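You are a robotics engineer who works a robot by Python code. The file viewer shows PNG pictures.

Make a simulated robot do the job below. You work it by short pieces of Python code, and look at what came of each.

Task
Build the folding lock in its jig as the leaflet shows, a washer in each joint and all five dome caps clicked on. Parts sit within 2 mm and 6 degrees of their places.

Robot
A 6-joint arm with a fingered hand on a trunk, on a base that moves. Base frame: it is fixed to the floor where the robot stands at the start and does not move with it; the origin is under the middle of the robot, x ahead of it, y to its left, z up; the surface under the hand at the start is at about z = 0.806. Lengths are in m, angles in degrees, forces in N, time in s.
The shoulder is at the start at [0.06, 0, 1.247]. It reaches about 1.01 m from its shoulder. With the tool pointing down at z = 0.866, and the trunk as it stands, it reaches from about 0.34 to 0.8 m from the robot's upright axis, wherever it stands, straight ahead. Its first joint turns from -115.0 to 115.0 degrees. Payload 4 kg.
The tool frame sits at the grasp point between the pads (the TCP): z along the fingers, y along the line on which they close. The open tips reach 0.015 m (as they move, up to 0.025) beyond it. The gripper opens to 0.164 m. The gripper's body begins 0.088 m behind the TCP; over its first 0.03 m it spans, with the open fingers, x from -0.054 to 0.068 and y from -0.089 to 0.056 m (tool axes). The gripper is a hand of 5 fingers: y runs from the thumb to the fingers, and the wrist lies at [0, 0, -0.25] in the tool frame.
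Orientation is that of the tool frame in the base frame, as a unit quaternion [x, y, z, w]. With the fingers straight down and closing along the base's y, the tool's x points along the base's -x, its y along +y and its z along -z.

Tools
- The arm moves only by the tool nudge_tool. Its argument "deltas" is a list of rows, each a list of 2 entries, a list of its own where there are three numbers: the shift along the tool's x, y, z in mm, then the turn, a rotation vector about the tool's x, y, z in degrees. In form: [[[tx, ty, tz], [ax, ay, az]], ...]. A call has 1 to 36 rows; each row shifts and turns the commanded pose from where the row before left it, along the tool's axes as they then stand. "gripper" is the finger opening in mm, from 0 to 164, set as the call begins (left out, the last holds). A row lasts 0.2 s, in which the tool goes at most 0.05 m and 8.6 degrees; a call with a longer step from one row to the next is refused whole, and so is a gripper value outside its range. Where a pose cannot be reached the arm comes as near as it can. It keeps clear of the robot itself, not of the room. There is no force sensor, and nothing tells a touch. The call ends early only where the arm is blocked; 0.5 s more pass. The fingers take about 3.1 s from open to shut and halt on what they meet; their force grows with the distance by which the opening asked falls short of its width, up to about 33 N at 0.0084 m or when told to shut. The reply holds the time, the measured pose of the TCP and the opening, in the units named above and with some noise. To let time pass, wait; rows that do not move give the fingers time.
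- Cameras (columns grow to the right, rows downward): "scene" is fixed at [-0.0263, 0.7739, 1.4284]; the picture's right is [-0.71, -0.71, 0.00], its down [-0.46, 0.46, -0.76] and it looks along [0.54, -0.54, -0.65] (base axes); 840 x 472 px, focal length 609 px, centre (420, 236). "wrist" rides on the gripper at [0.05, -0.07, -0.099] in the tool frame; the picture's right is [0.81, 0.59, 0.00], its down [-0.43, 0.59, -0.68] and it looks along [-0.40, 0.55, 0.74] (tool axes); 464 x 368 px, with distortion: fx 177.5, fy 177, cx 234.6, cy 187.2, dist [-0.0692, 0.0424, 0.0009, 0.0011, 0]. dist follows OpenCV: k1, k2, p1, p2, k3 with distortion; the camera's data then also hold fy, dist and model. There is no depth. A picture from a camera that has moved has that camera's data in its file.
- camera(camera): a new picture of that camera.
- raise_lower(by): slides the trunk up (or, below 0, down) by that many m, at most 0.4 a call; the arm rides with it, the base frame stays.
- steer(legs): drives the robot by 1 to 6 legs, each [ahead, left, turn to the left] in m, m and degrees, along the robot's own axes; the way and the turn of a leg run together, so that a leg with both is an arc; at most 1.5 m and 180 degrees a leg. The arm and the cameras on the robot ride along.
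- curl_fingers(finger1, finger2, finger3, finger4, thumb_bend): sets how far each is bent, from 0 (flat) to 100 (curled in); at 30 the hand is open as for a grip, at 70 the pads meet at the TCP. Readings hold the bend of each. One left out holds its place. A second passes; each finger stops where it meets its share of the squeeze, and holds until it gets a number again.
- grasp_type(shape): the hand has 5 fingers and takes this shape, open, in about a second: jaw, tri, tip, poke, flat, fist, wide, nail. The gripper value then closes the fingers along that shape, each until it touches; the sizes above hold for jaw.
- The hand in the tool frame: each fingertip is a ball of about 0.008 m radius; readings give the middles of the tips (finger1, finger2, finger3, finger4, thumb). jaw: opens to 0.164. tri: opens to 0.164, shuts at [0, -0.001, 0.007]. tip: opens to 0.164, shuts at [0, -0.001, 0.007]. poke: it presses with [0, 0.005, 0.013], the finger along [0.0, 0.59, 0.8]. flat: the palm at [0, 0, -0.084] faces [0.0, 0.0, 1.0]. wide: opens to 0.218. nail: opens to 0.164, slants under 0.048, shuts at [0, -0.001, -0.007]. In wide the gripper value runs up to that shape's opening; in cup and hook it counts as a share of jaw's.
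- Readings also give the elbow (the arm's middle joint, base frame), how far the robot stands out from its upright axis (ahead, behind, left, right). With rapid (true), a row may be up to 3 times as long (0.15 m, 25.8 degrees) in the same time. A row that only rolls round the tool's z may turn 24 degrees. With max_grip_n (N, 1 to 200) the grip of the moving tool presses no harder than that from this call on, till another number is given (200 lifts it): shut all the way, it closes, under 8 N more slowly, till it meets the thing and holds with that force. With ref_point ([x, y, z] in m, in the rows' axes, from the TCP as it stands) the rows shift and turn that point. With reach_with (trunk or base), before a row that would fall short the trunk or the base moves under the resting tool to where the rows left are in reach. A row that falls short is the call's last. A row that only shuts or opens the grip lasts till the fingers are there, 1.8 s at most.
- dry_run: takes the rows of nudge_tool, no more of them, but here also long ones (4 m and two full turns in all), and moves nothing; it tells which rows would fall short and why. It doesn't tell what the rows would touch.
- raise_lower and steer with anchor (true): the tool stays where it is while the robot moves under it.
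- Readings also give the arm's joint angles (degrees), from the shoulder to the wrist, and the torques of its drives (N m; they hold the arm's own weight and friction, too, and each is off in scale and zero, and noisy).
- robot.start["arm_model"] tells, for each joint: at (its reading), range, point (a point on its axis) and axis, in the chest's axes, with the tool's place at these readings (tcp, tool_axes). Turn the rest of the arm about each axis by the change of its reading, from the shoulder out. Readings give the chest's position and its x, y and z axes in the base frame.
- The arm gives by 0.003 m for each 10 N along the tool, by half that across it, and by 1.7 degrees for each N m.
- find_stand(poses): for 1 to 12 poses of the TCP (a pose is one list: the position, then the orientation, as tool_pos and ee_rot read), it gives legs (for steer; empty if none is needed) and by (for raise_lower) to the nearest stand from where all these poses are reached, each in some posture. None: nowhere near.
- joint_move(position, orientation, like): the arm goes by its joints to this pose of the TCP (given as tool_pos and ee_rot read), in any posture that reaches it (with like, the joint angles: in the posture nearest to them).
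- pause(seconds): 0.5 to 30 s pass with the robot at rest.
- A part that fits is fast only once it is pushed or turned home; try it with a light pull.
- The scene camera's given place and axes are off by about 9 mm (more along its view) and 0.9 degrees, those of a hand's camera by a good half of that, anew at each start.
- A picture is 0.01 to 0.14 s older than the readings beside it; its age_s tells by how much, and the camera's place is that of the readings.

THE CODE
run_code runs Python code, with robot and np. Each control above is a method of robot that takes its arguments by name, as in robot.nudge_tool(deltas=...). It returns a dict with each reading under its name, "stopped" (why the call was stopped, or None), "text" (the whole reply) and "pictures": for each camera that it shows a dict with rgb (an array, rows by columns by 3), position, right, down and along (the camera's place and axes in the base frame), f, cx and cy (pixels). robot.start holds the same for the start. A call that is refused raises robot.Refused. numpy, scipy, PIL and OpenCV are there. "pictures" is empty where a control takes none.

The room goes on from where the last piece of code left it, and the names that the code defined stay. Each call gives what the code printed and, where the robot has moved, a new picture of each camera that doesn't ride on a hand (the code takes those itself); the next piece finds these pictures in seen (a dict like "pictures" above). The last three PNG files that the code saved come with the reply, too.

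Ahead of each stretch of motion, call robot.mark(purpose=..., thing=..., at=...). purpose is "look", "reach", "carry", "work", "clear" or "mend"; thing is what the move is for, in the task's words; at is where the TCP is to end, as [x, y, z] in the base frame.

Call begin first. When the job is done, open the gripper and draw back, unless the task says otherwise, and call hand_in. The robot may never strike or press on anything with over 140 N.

Request:
begin()

```text
The code runs in /workdir/runs/start0.
t: 0.0
tool_pos: [0.4167, 0.3121, 1.1327]
ee_rot: [0.0, 1.0, 0.0, 0.0]
opening: 0.1639
shape: jaw
bend: [30.0, 30.0, 30.0, 30.0, 30.0]
fingertips: [[0.0851, -0.0266, 0.0068], [0.053, 0.0724, 0.0074], [-0.0527, 0.0734, 0.0078], [-0.0854, -0.0277, 0.007], [0.0005, -0.0897, 0.0075]]
joint angles: [-41.1, 12.9, 0.0, 111.9, 0.0, 55.2, -48.9]
joint torques: [1.31, -15.77, -0.33, -11.18, -0.06, -0.02, -0.13]
elbow: [0.1485, 0.0764, 1.5819]
trunk travel left (down, up): [-0.775, 0.215]
robot x, y, heading: [0.0001, 0.0004, 0.1]
stands out: [0.512, 0.308, 0.396, 0.308]
chest position: [-0.0002, 0.0017, 1.2472]
chest axes: [[1.0, 0.0, -0.0008], [0.0, 1.0, -0.0019], [0.0008, 0.0019, 1.0]]
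at 0 s; pictures: scene
```

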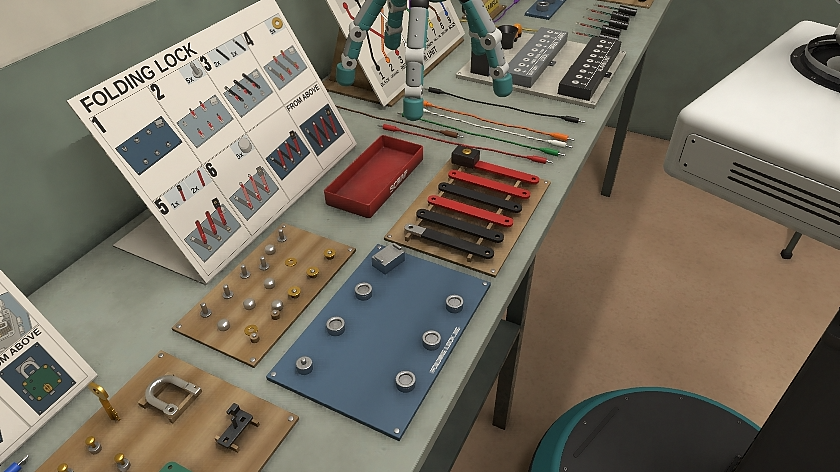

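```python
import numpy as np, cv2
from PIL import Image
print(robot.start.keys())
for k,v in robot.start.items():
    if k not in('pictures','text'): print(k,v)
p=robot.start['pictures']['scene']
print({k:v for k,v in p.items() if k!='rgb'})
w=robot.camera(camera='wrist')
print(w['text'])
pw=w['pictures']['wrist']
print({k:v for k,v in pw.items() if k!='rgb'})
Image.fromarray(pw['rgb']).resize((1392,1104),Image.LANCZOS).save('w0.png')
im=Image.fromarray(p['rgb'])
im.crop((60,0,370,290)).resize((1550,1450),Image.LANCZOS).save('leaf.png')
im.crop((160,120,570,450)).resize((1640,1320),Image.LANCZOS).save('parts.png')
```

```text
dict_keys(['stopped', 'text', 't', 'tool_pos', 'ee_rot', 'opening', 'shape', 'bend', 'fingertips', 'joint angles', 'joint torques', 'elbow', 'trunk travel left (down, up)', 'robot x, y, heading', 'stands out', 'chest position', 'chest axes', 'pictures', 'arm_model'])
stopped None
t 0.0
tool_pos [0.4167, 0.3121, 1.1327]
ee_rot [0.0, 1.0, 0.0, 0.0]
opening 0.1639
shape jaw
bend [30.0, 30.0, 30.0, 30.0, 30.0]
fingertips [[0.0851, -0.0266, 0.0068], [0.053, 0.0724, 0.0074], [-0.0527, 0.0734, 0.0078], [-0.0854, -0.0277, 0.007], [0.0005, -0.0897, 0.0075]]
joint angles [-41.1, 12.9, 0.0, 111.9, 0.0, 55.2, -48.9]
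joint torques [1.31, -15.77, -0.33, -11.18, -0.06, -0.02, -0.13]
elbow [0.1485, 0.0764, 1.5819]
trunk travel left (down, up) [-0.775, 0.215]
robot x, y, heading [0.0001, 0.0004, 0.1]
stands out [0.512, 0.308, 0.396, 0.308]
chest position [-0.0002, 0.0017, 1.2472]
chest axes [[1.0, 0.0, -0.0008], [0.0, 1.0, -0.0019], [0.0008, 0.0019, 1.0]]
arm_model {'at': [-41.09, 12.86, 0.0, 111.94, 0.04, 55.16, -48.93], 'range': [[-112.0, 112.0], [-18.0, 155.0], [0.0, 0.0], [2.0, 147.0], [-164.0, 164.0], [-81.0, 81.0], [-172.0, 172.0]], 'point': [[0.0591, -0.0021, -0.0996], [0.059, -0.0023, 0.0004], [0.0767, 0.013, 0.1036], [0.1465, 0.0736, 0.3358], [0.2434, 0.1581, 0.2942], [0.4136, 0.3068, 0.1377], [0.4136, 0.307, 0.0677]], 'axis': [[0.0008, 0.0019, -1.0], [-0.6573, 0.7536, 0.0009], [0.0, 0.0, 0.0], [-0.6573, 0.7536, 0.0009], [0.6193, 0.5408, -0.5693], [-0.657, 0.7539, 0.0014], [0.0009, 0.0027, -1.0]], 'slides': [False, False, False, False, False, False, False], 'tcp': [0.4138, 0.3075, -0.1123], 'tool_axes': [[-1.0, 0.0, -0.0009], [0.0, 1.0, 0.0027], [0.0009, 0.0027, -1.0]]}
{'position': array([-0.0263,  0.7739,  1.4284]), 'right': array([-0.7082, -0.706 ,  0.    ]), 'down': array([-0.4601,  0.4615, -0.7585]), 'along': array([ 0.5356, -0.5372, -0.6516]), 'f': 609.1, 'cx': 420.0, 'cy': 236.0, 'age_s': 0.059}
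taken
{'position': array([0.3655, 0.2423, 1.2314]), 'right': array([-8.091e-01,  5.876e-01, -7.000e-04]), 'down': array([0.4323, 0.5962, 0.6765]), 'along': array([ 0.398 ,  0.547 , -0.7365]), 'f': 177.5, 'cx': 234.6, 'cy': 187.2, 'fy': 177.0, 'dist': array([-0.0692,  0.0424,  0.0009,  0.0011,  0.    ]), 'model': 'radial', 'age_s': 0.022}
at 0 s; pictures: w0.png, leaf.png, parts.png
```

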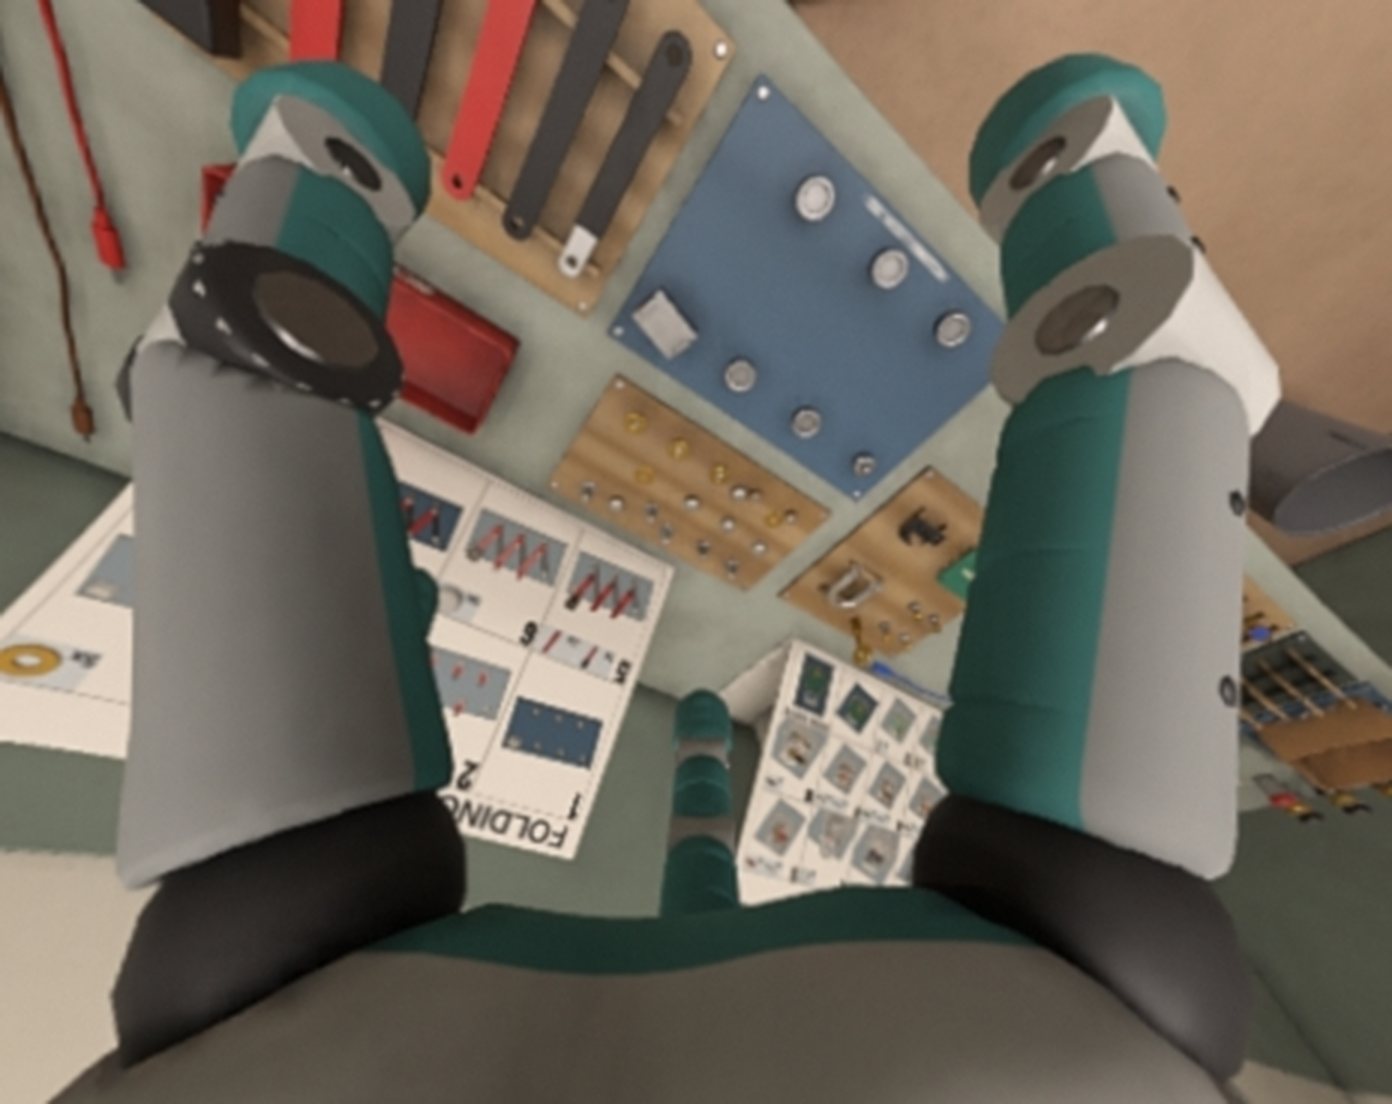

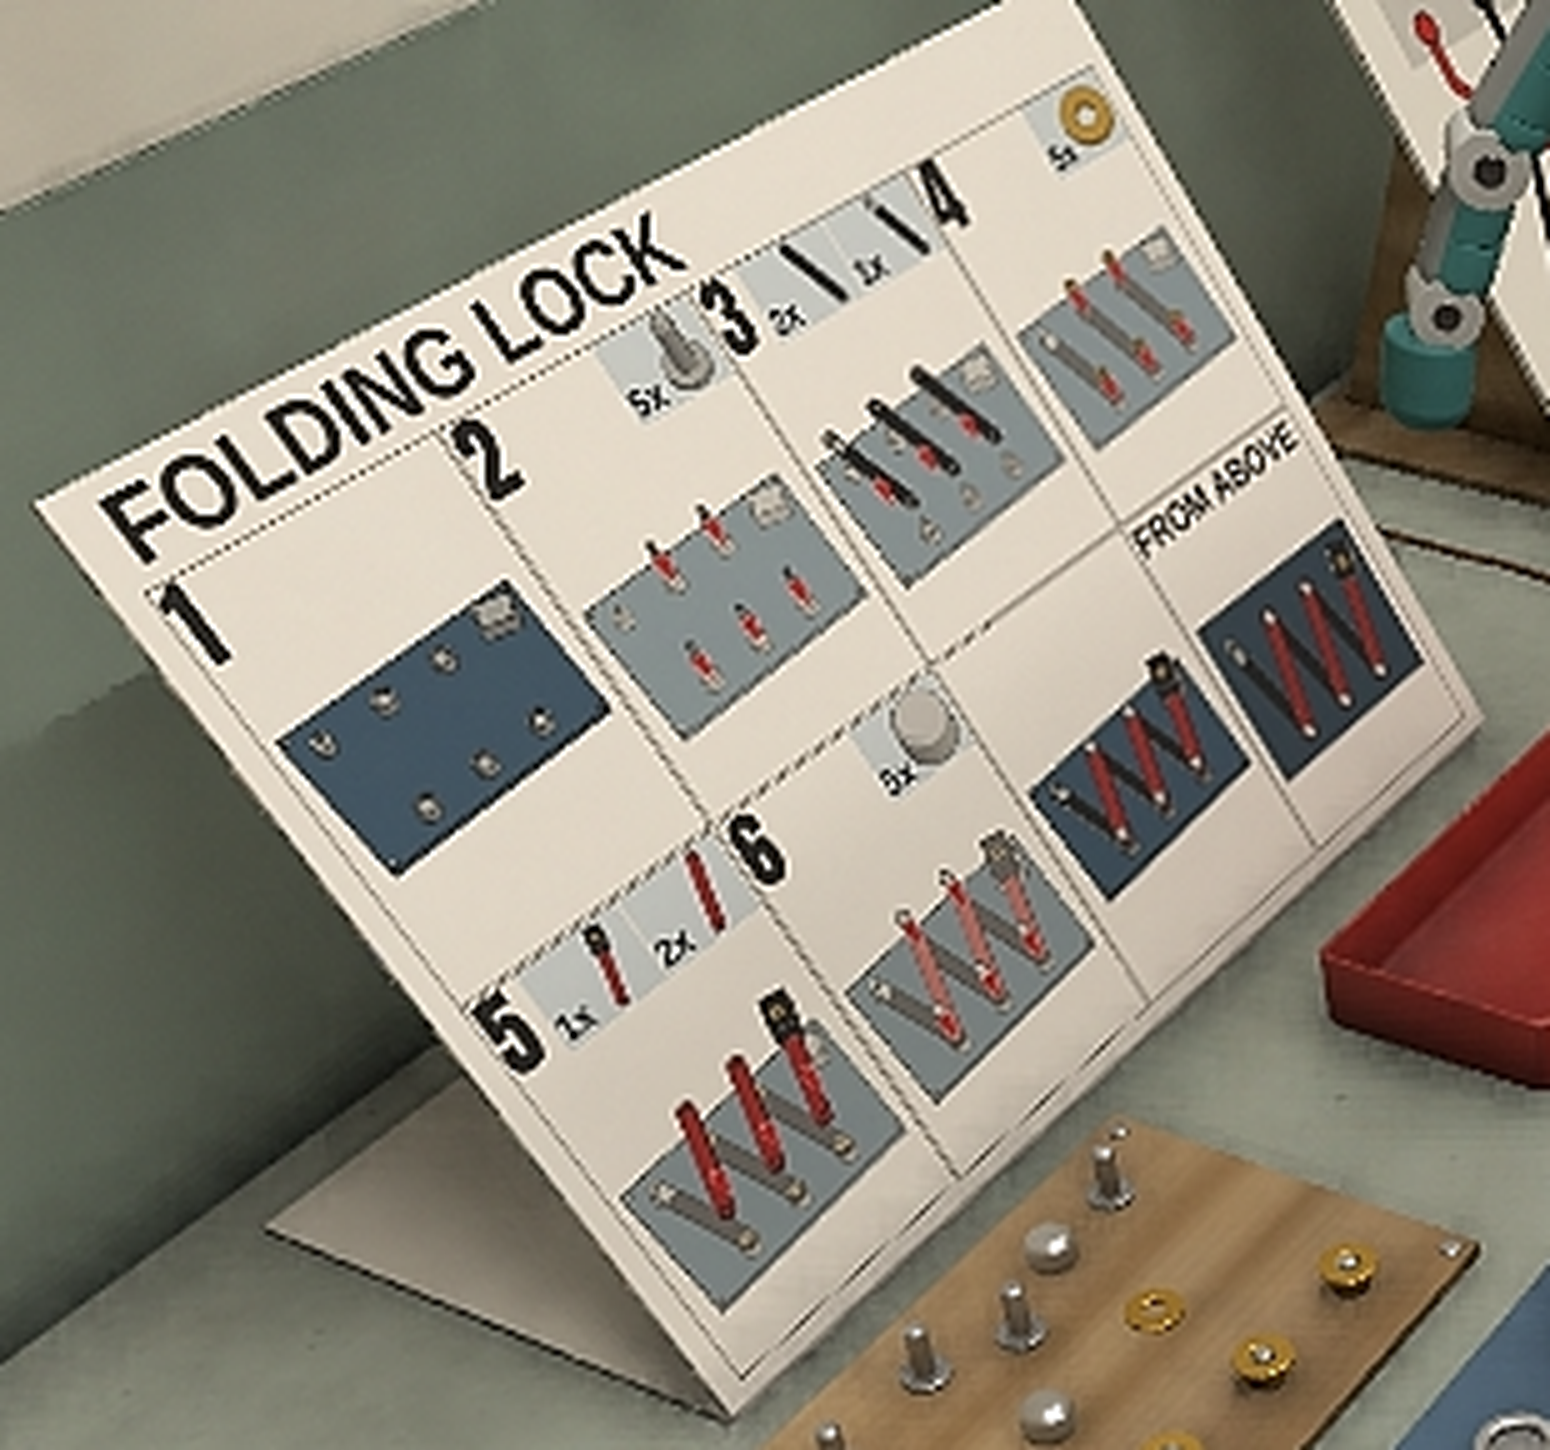

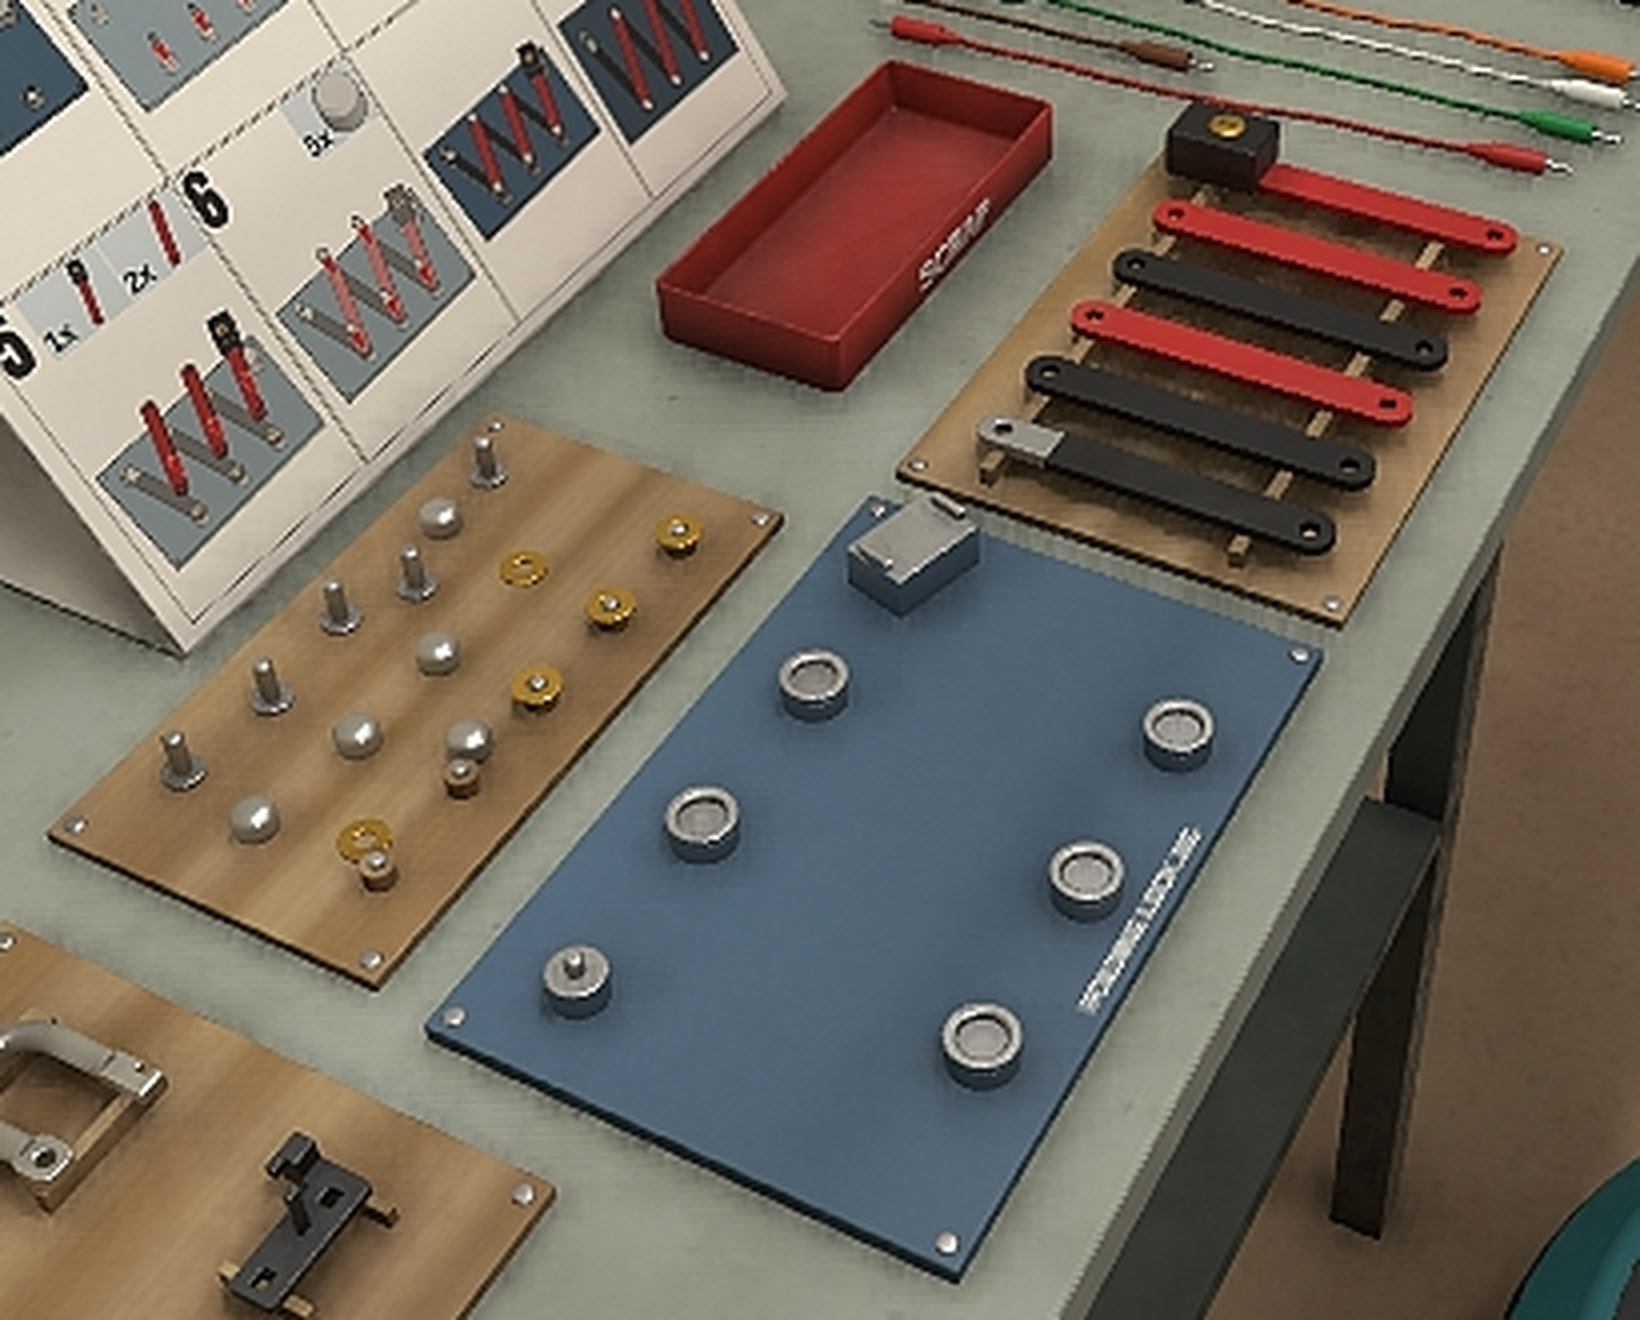

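```python
import time
def grab(cam,n=8):
    ims=[];p=None
    for i in range(n):
        r=robot.camera(camera=cam); p=r['pictures'][cam]; ims.append(p['rgb'].astype(np.float32))
    q=dict(p); q['rgb']=np.mean(ims,0); q['all']=ims
    return q,r
t0=time.time()
S0,r=grab('scene',16)
W0,r=grab('wrist',16)
print(time.time()-t0, r.keys(), r.get('t'))
print(np.std(S0['all'],0).mean(), np.std(W0['all'],0).mean())
def save(a,name): Image.fromarray(np.clip(a,0,255).astype(np.uint8)).save(name)
src=np.float32([[67,100],[274,-1],[356,143],[206,283]])
Wd,Hd=1800,1300
H=cv2.getPerspectiveTransform(src,np.float32([[0,0],[Wd,0],[Wd,Hd],[0,Hd]]))
save(cv2.warpPerspective(S0['rgb'],H,(Wd,Hd),flags=cv2.INTER_CUBIC),'leaf.png')
def crop(P,x0,y0,x1,y1,s,name=None):
    a=cv2.resize(P['rgb'][y0:y1,x0:x1].astype(np.float32),None,fx=s,fy=s,interpolation=cv2.INTER_CUBIC)
    if name: save(a,name)
    return a
crop(S0,165,215,365,375,8,'a.png')
crop(S0,260,235,500,445,6,'b.png')
```

```text
16.718003749847412 dict_keys(['stopped', 'text', 'taken', 'pictures']) None
0.7331872 3.7375932
at 0 s; pictures: leaf.png, a.png, b.png
```

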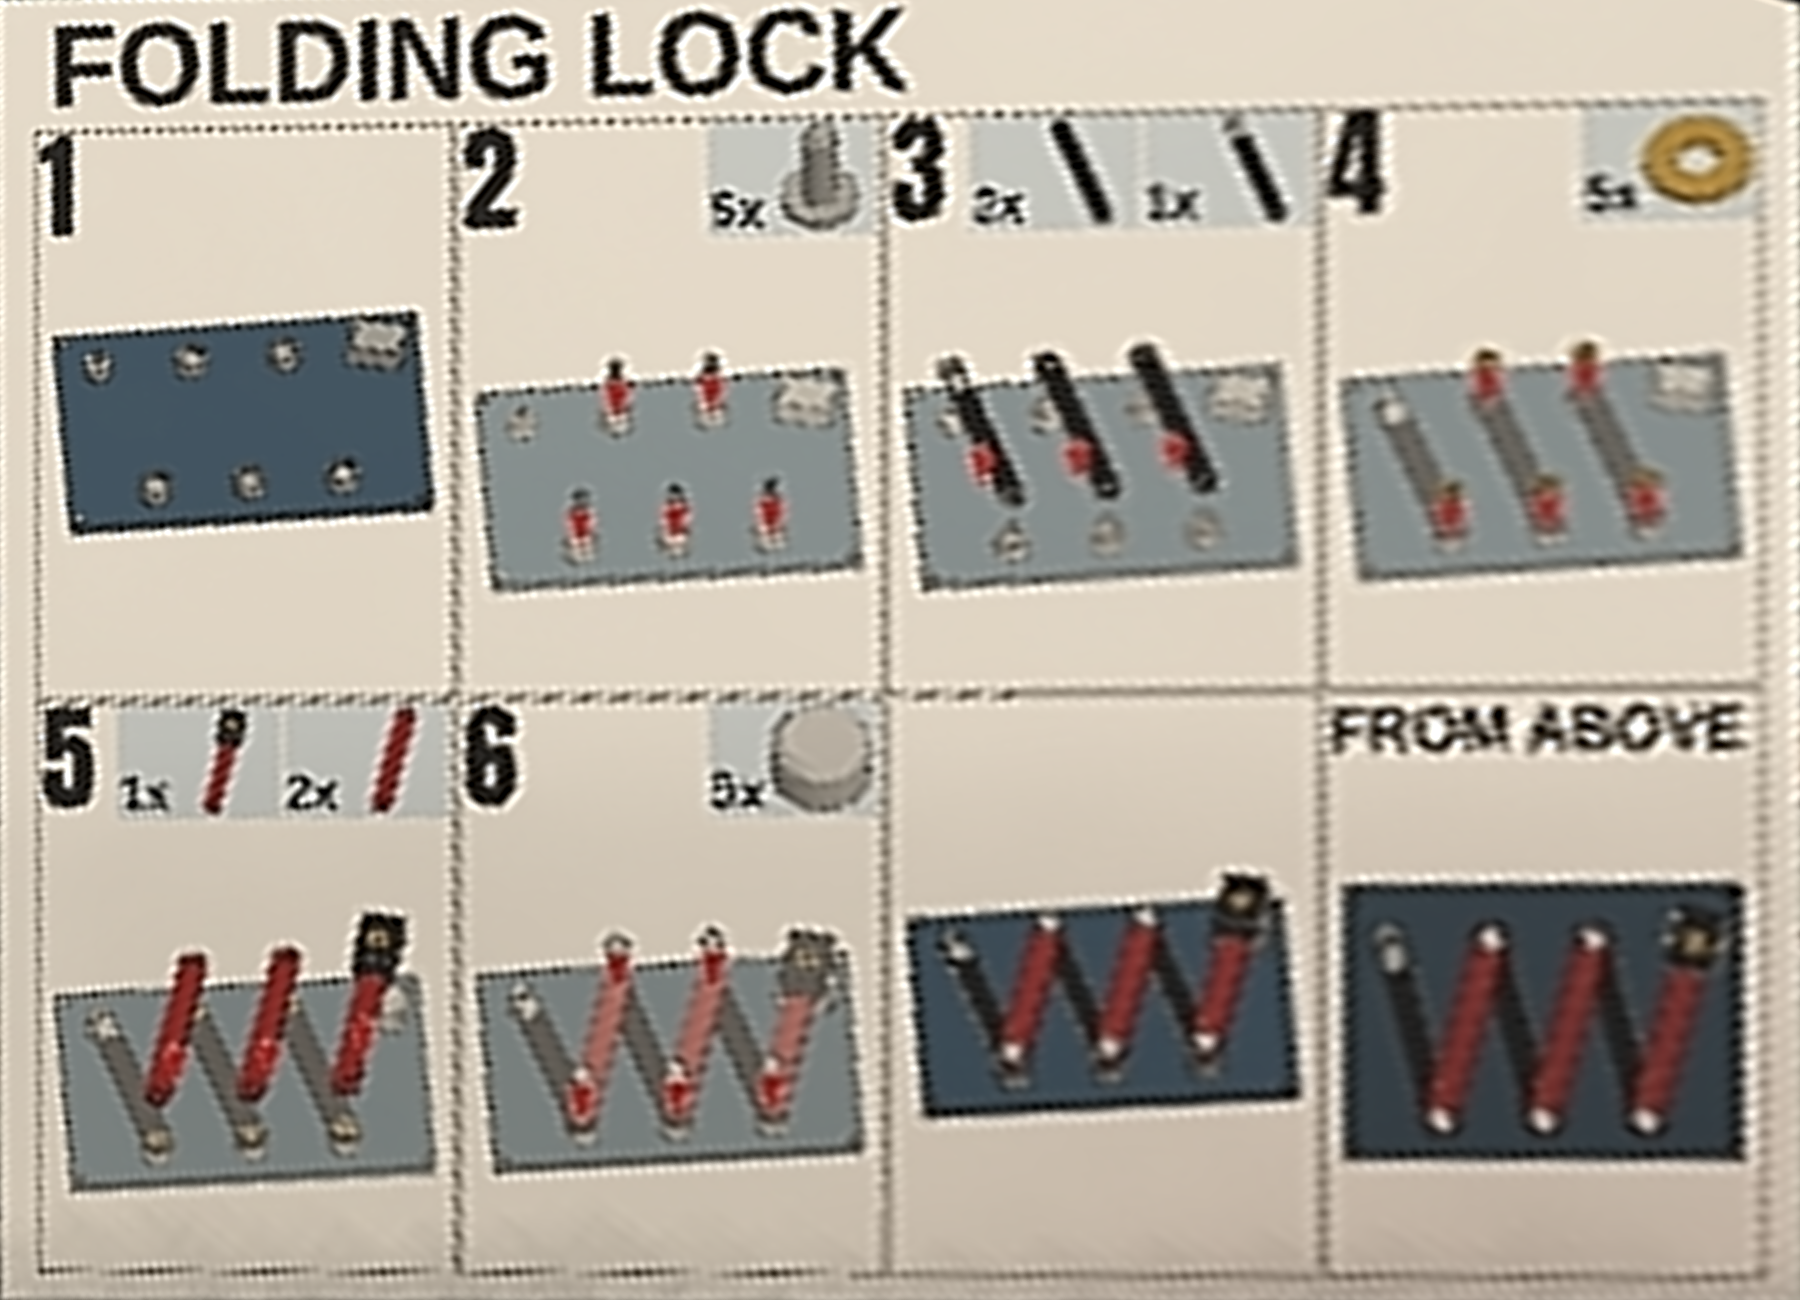

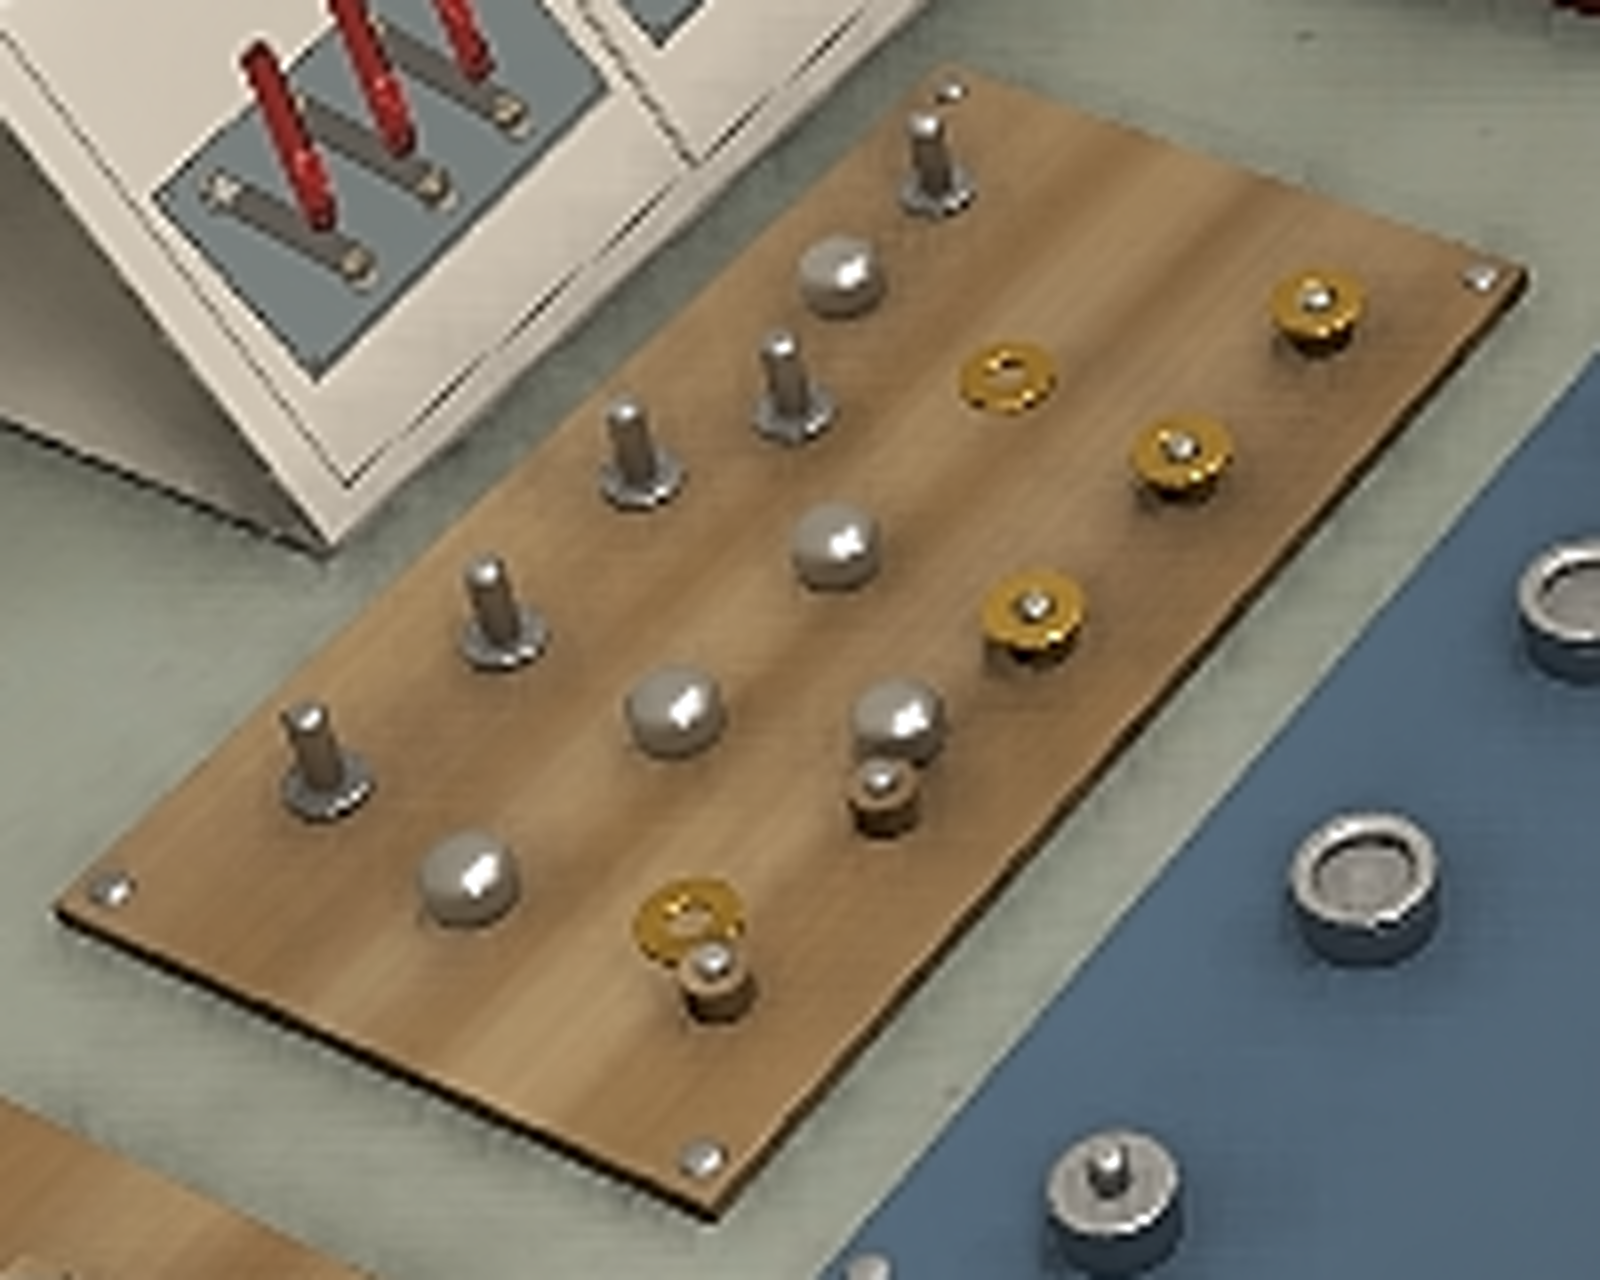

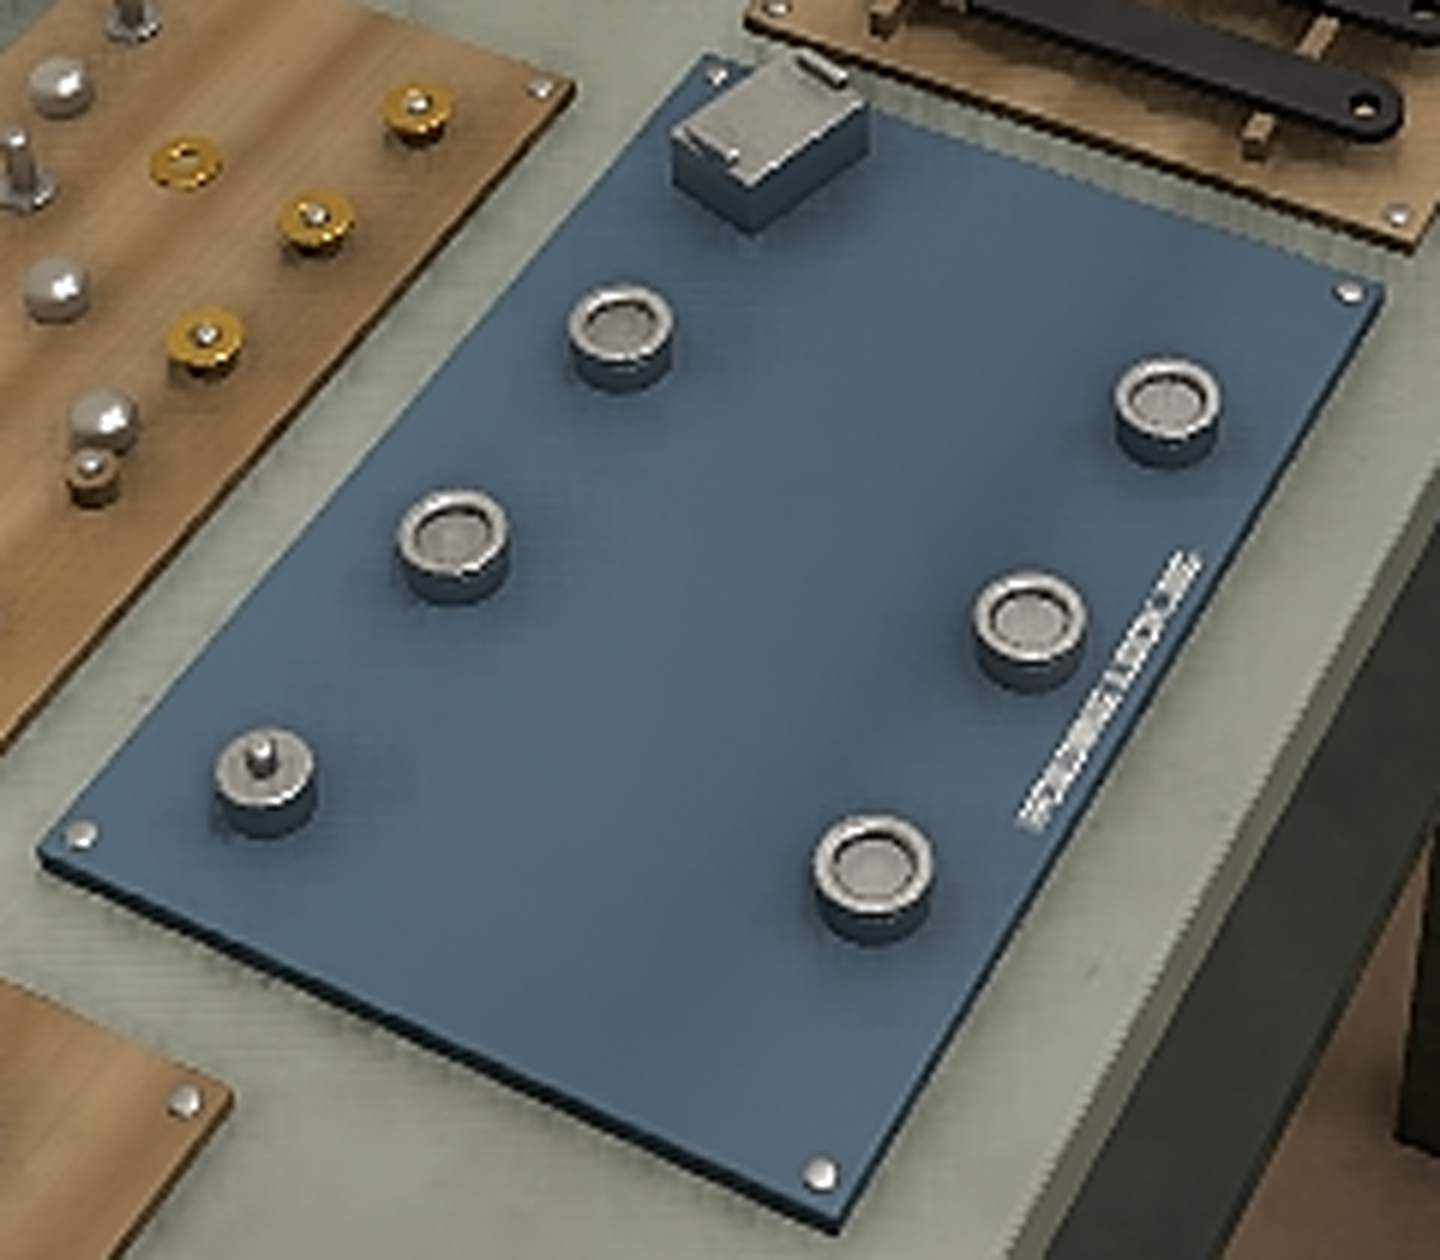

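```python
from scipy.spatial.transform import Rotation as Rot
def camR(P):
    R=np.array([P['right'],P['down'],P['along']],float).T
    u,s,vt=np.linalg.svd(R); return u@vt
def proj(P,X):
    X=np.atleast_2d(np.asarray(X,float)); c=(X-P['position'])@camR(P)
    x=c[:,0]/c[:,2]; y=c[:,1]/c[:,2]
    if 'dist' in P:
        k1,k2,p1,p2,k3=P['dist']; r2=x*x+y*y; d=1+k1*r2+k2*r2*r2
        x,y=x*d+2*p1*x*y+p2*(r2+2*x*x), y*d+p1*(r2+2*y*y)+2*p2*x*y
    return np.stack([P['f']*x+P['cx'],P.get('fy',P['f'])*y+P['cy']],1)
def ray(P,uv):
    uv=np.atleast_2d(np.asarray(uv,float))
    x=(uv[:,0]-P['cx'])/P['f']; y=(uv[:,1]-P['cy'])/P.get('fy',P['f'])
    if 'dist' in P:
        k1,k2,p1,p2,k3=P['dist']; xd,yd=x.copy(),y.copy()
        for i in range(30):
            r2=x*x+y*y; d=1+k1*r2+k2*r2*r2
            x,y=(xd-2*p1*x*y-p2*(r2+2*x*x))/d,(yd-p1*(r2+2*y*y)-2*p2*x*y)/d
    d=np.stack([x,y,np.ones_like(x)],1)@camR(P).T
    return d/np.linalg.norm(d,axis=1,keepdims=True)
def onz(P,uv,z):
    d=ray(P,uv); t=(z-P['position'][2])/d[:,2]
    return P['position']+d*t[:,None]
def ortho(P,x0,x1,y0,y1,z,res=0.0005,name=None,grid=0.05):
    # picture up = +x, picture right = -y
    xs=np.arange(x1,x0,-res); ys=np.arange(y1,y0,-res)
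    Y,X=np.meshgrid(ys,xs); pts=np.stack([X.ravel(),Y.ravel(),np.full(X.size,z)],1)
    uv=proj(P,pts).reshape(X.shape+(2,)).astype(np.float32)
    a=cv2.remap(P['rgb'].astype(np.float32),uv[...,0],uv[...,1],cv2.INTER_CUBIC)
    a=np.ascontiguousarray(np.clip(a,0,255).astype(np.uint8))
    if grid:
        for x in np.arange(np.ceil(x0/grid)*grid,x1,grid):
            r=int(round((x1-x)/res)); cv2.line(a,(0,r),(15,r),(255,255,0),1); cv2.putText(a,'%.3f'%x,(16,r+4),0,0.45,(255,255,0),1)
            for y in np.arange(np.ceil(y0/grid)*grid,y1,grid):
                c=int(round((y1-y)/res)); cv2.drawMarker(a,(c,r),(255,255,0),cv2.MARKER_CROSS,7,1)
        for y in np.arange(np.ceil(y0/grid)*grid,y1,grid):
            c=int(round((y1-y)/res)); cv2.putText(a,'%.3f'%y,(c-22,14),0,0.45,(255,255,0),1)
    if name: save(a,name)
    return a
ortho(S0,0.2,0.85,-0.1,0.7,0.806,0.0005,'a.png')
ortho(W0,0.2,0.85,-0.1,0.7,0.806,0.0005,'b.png')
crop(S0,375,130,565,285,8,'c.png')
```

```text
at 0 s; pictures: a.png, b.png, c.png
```

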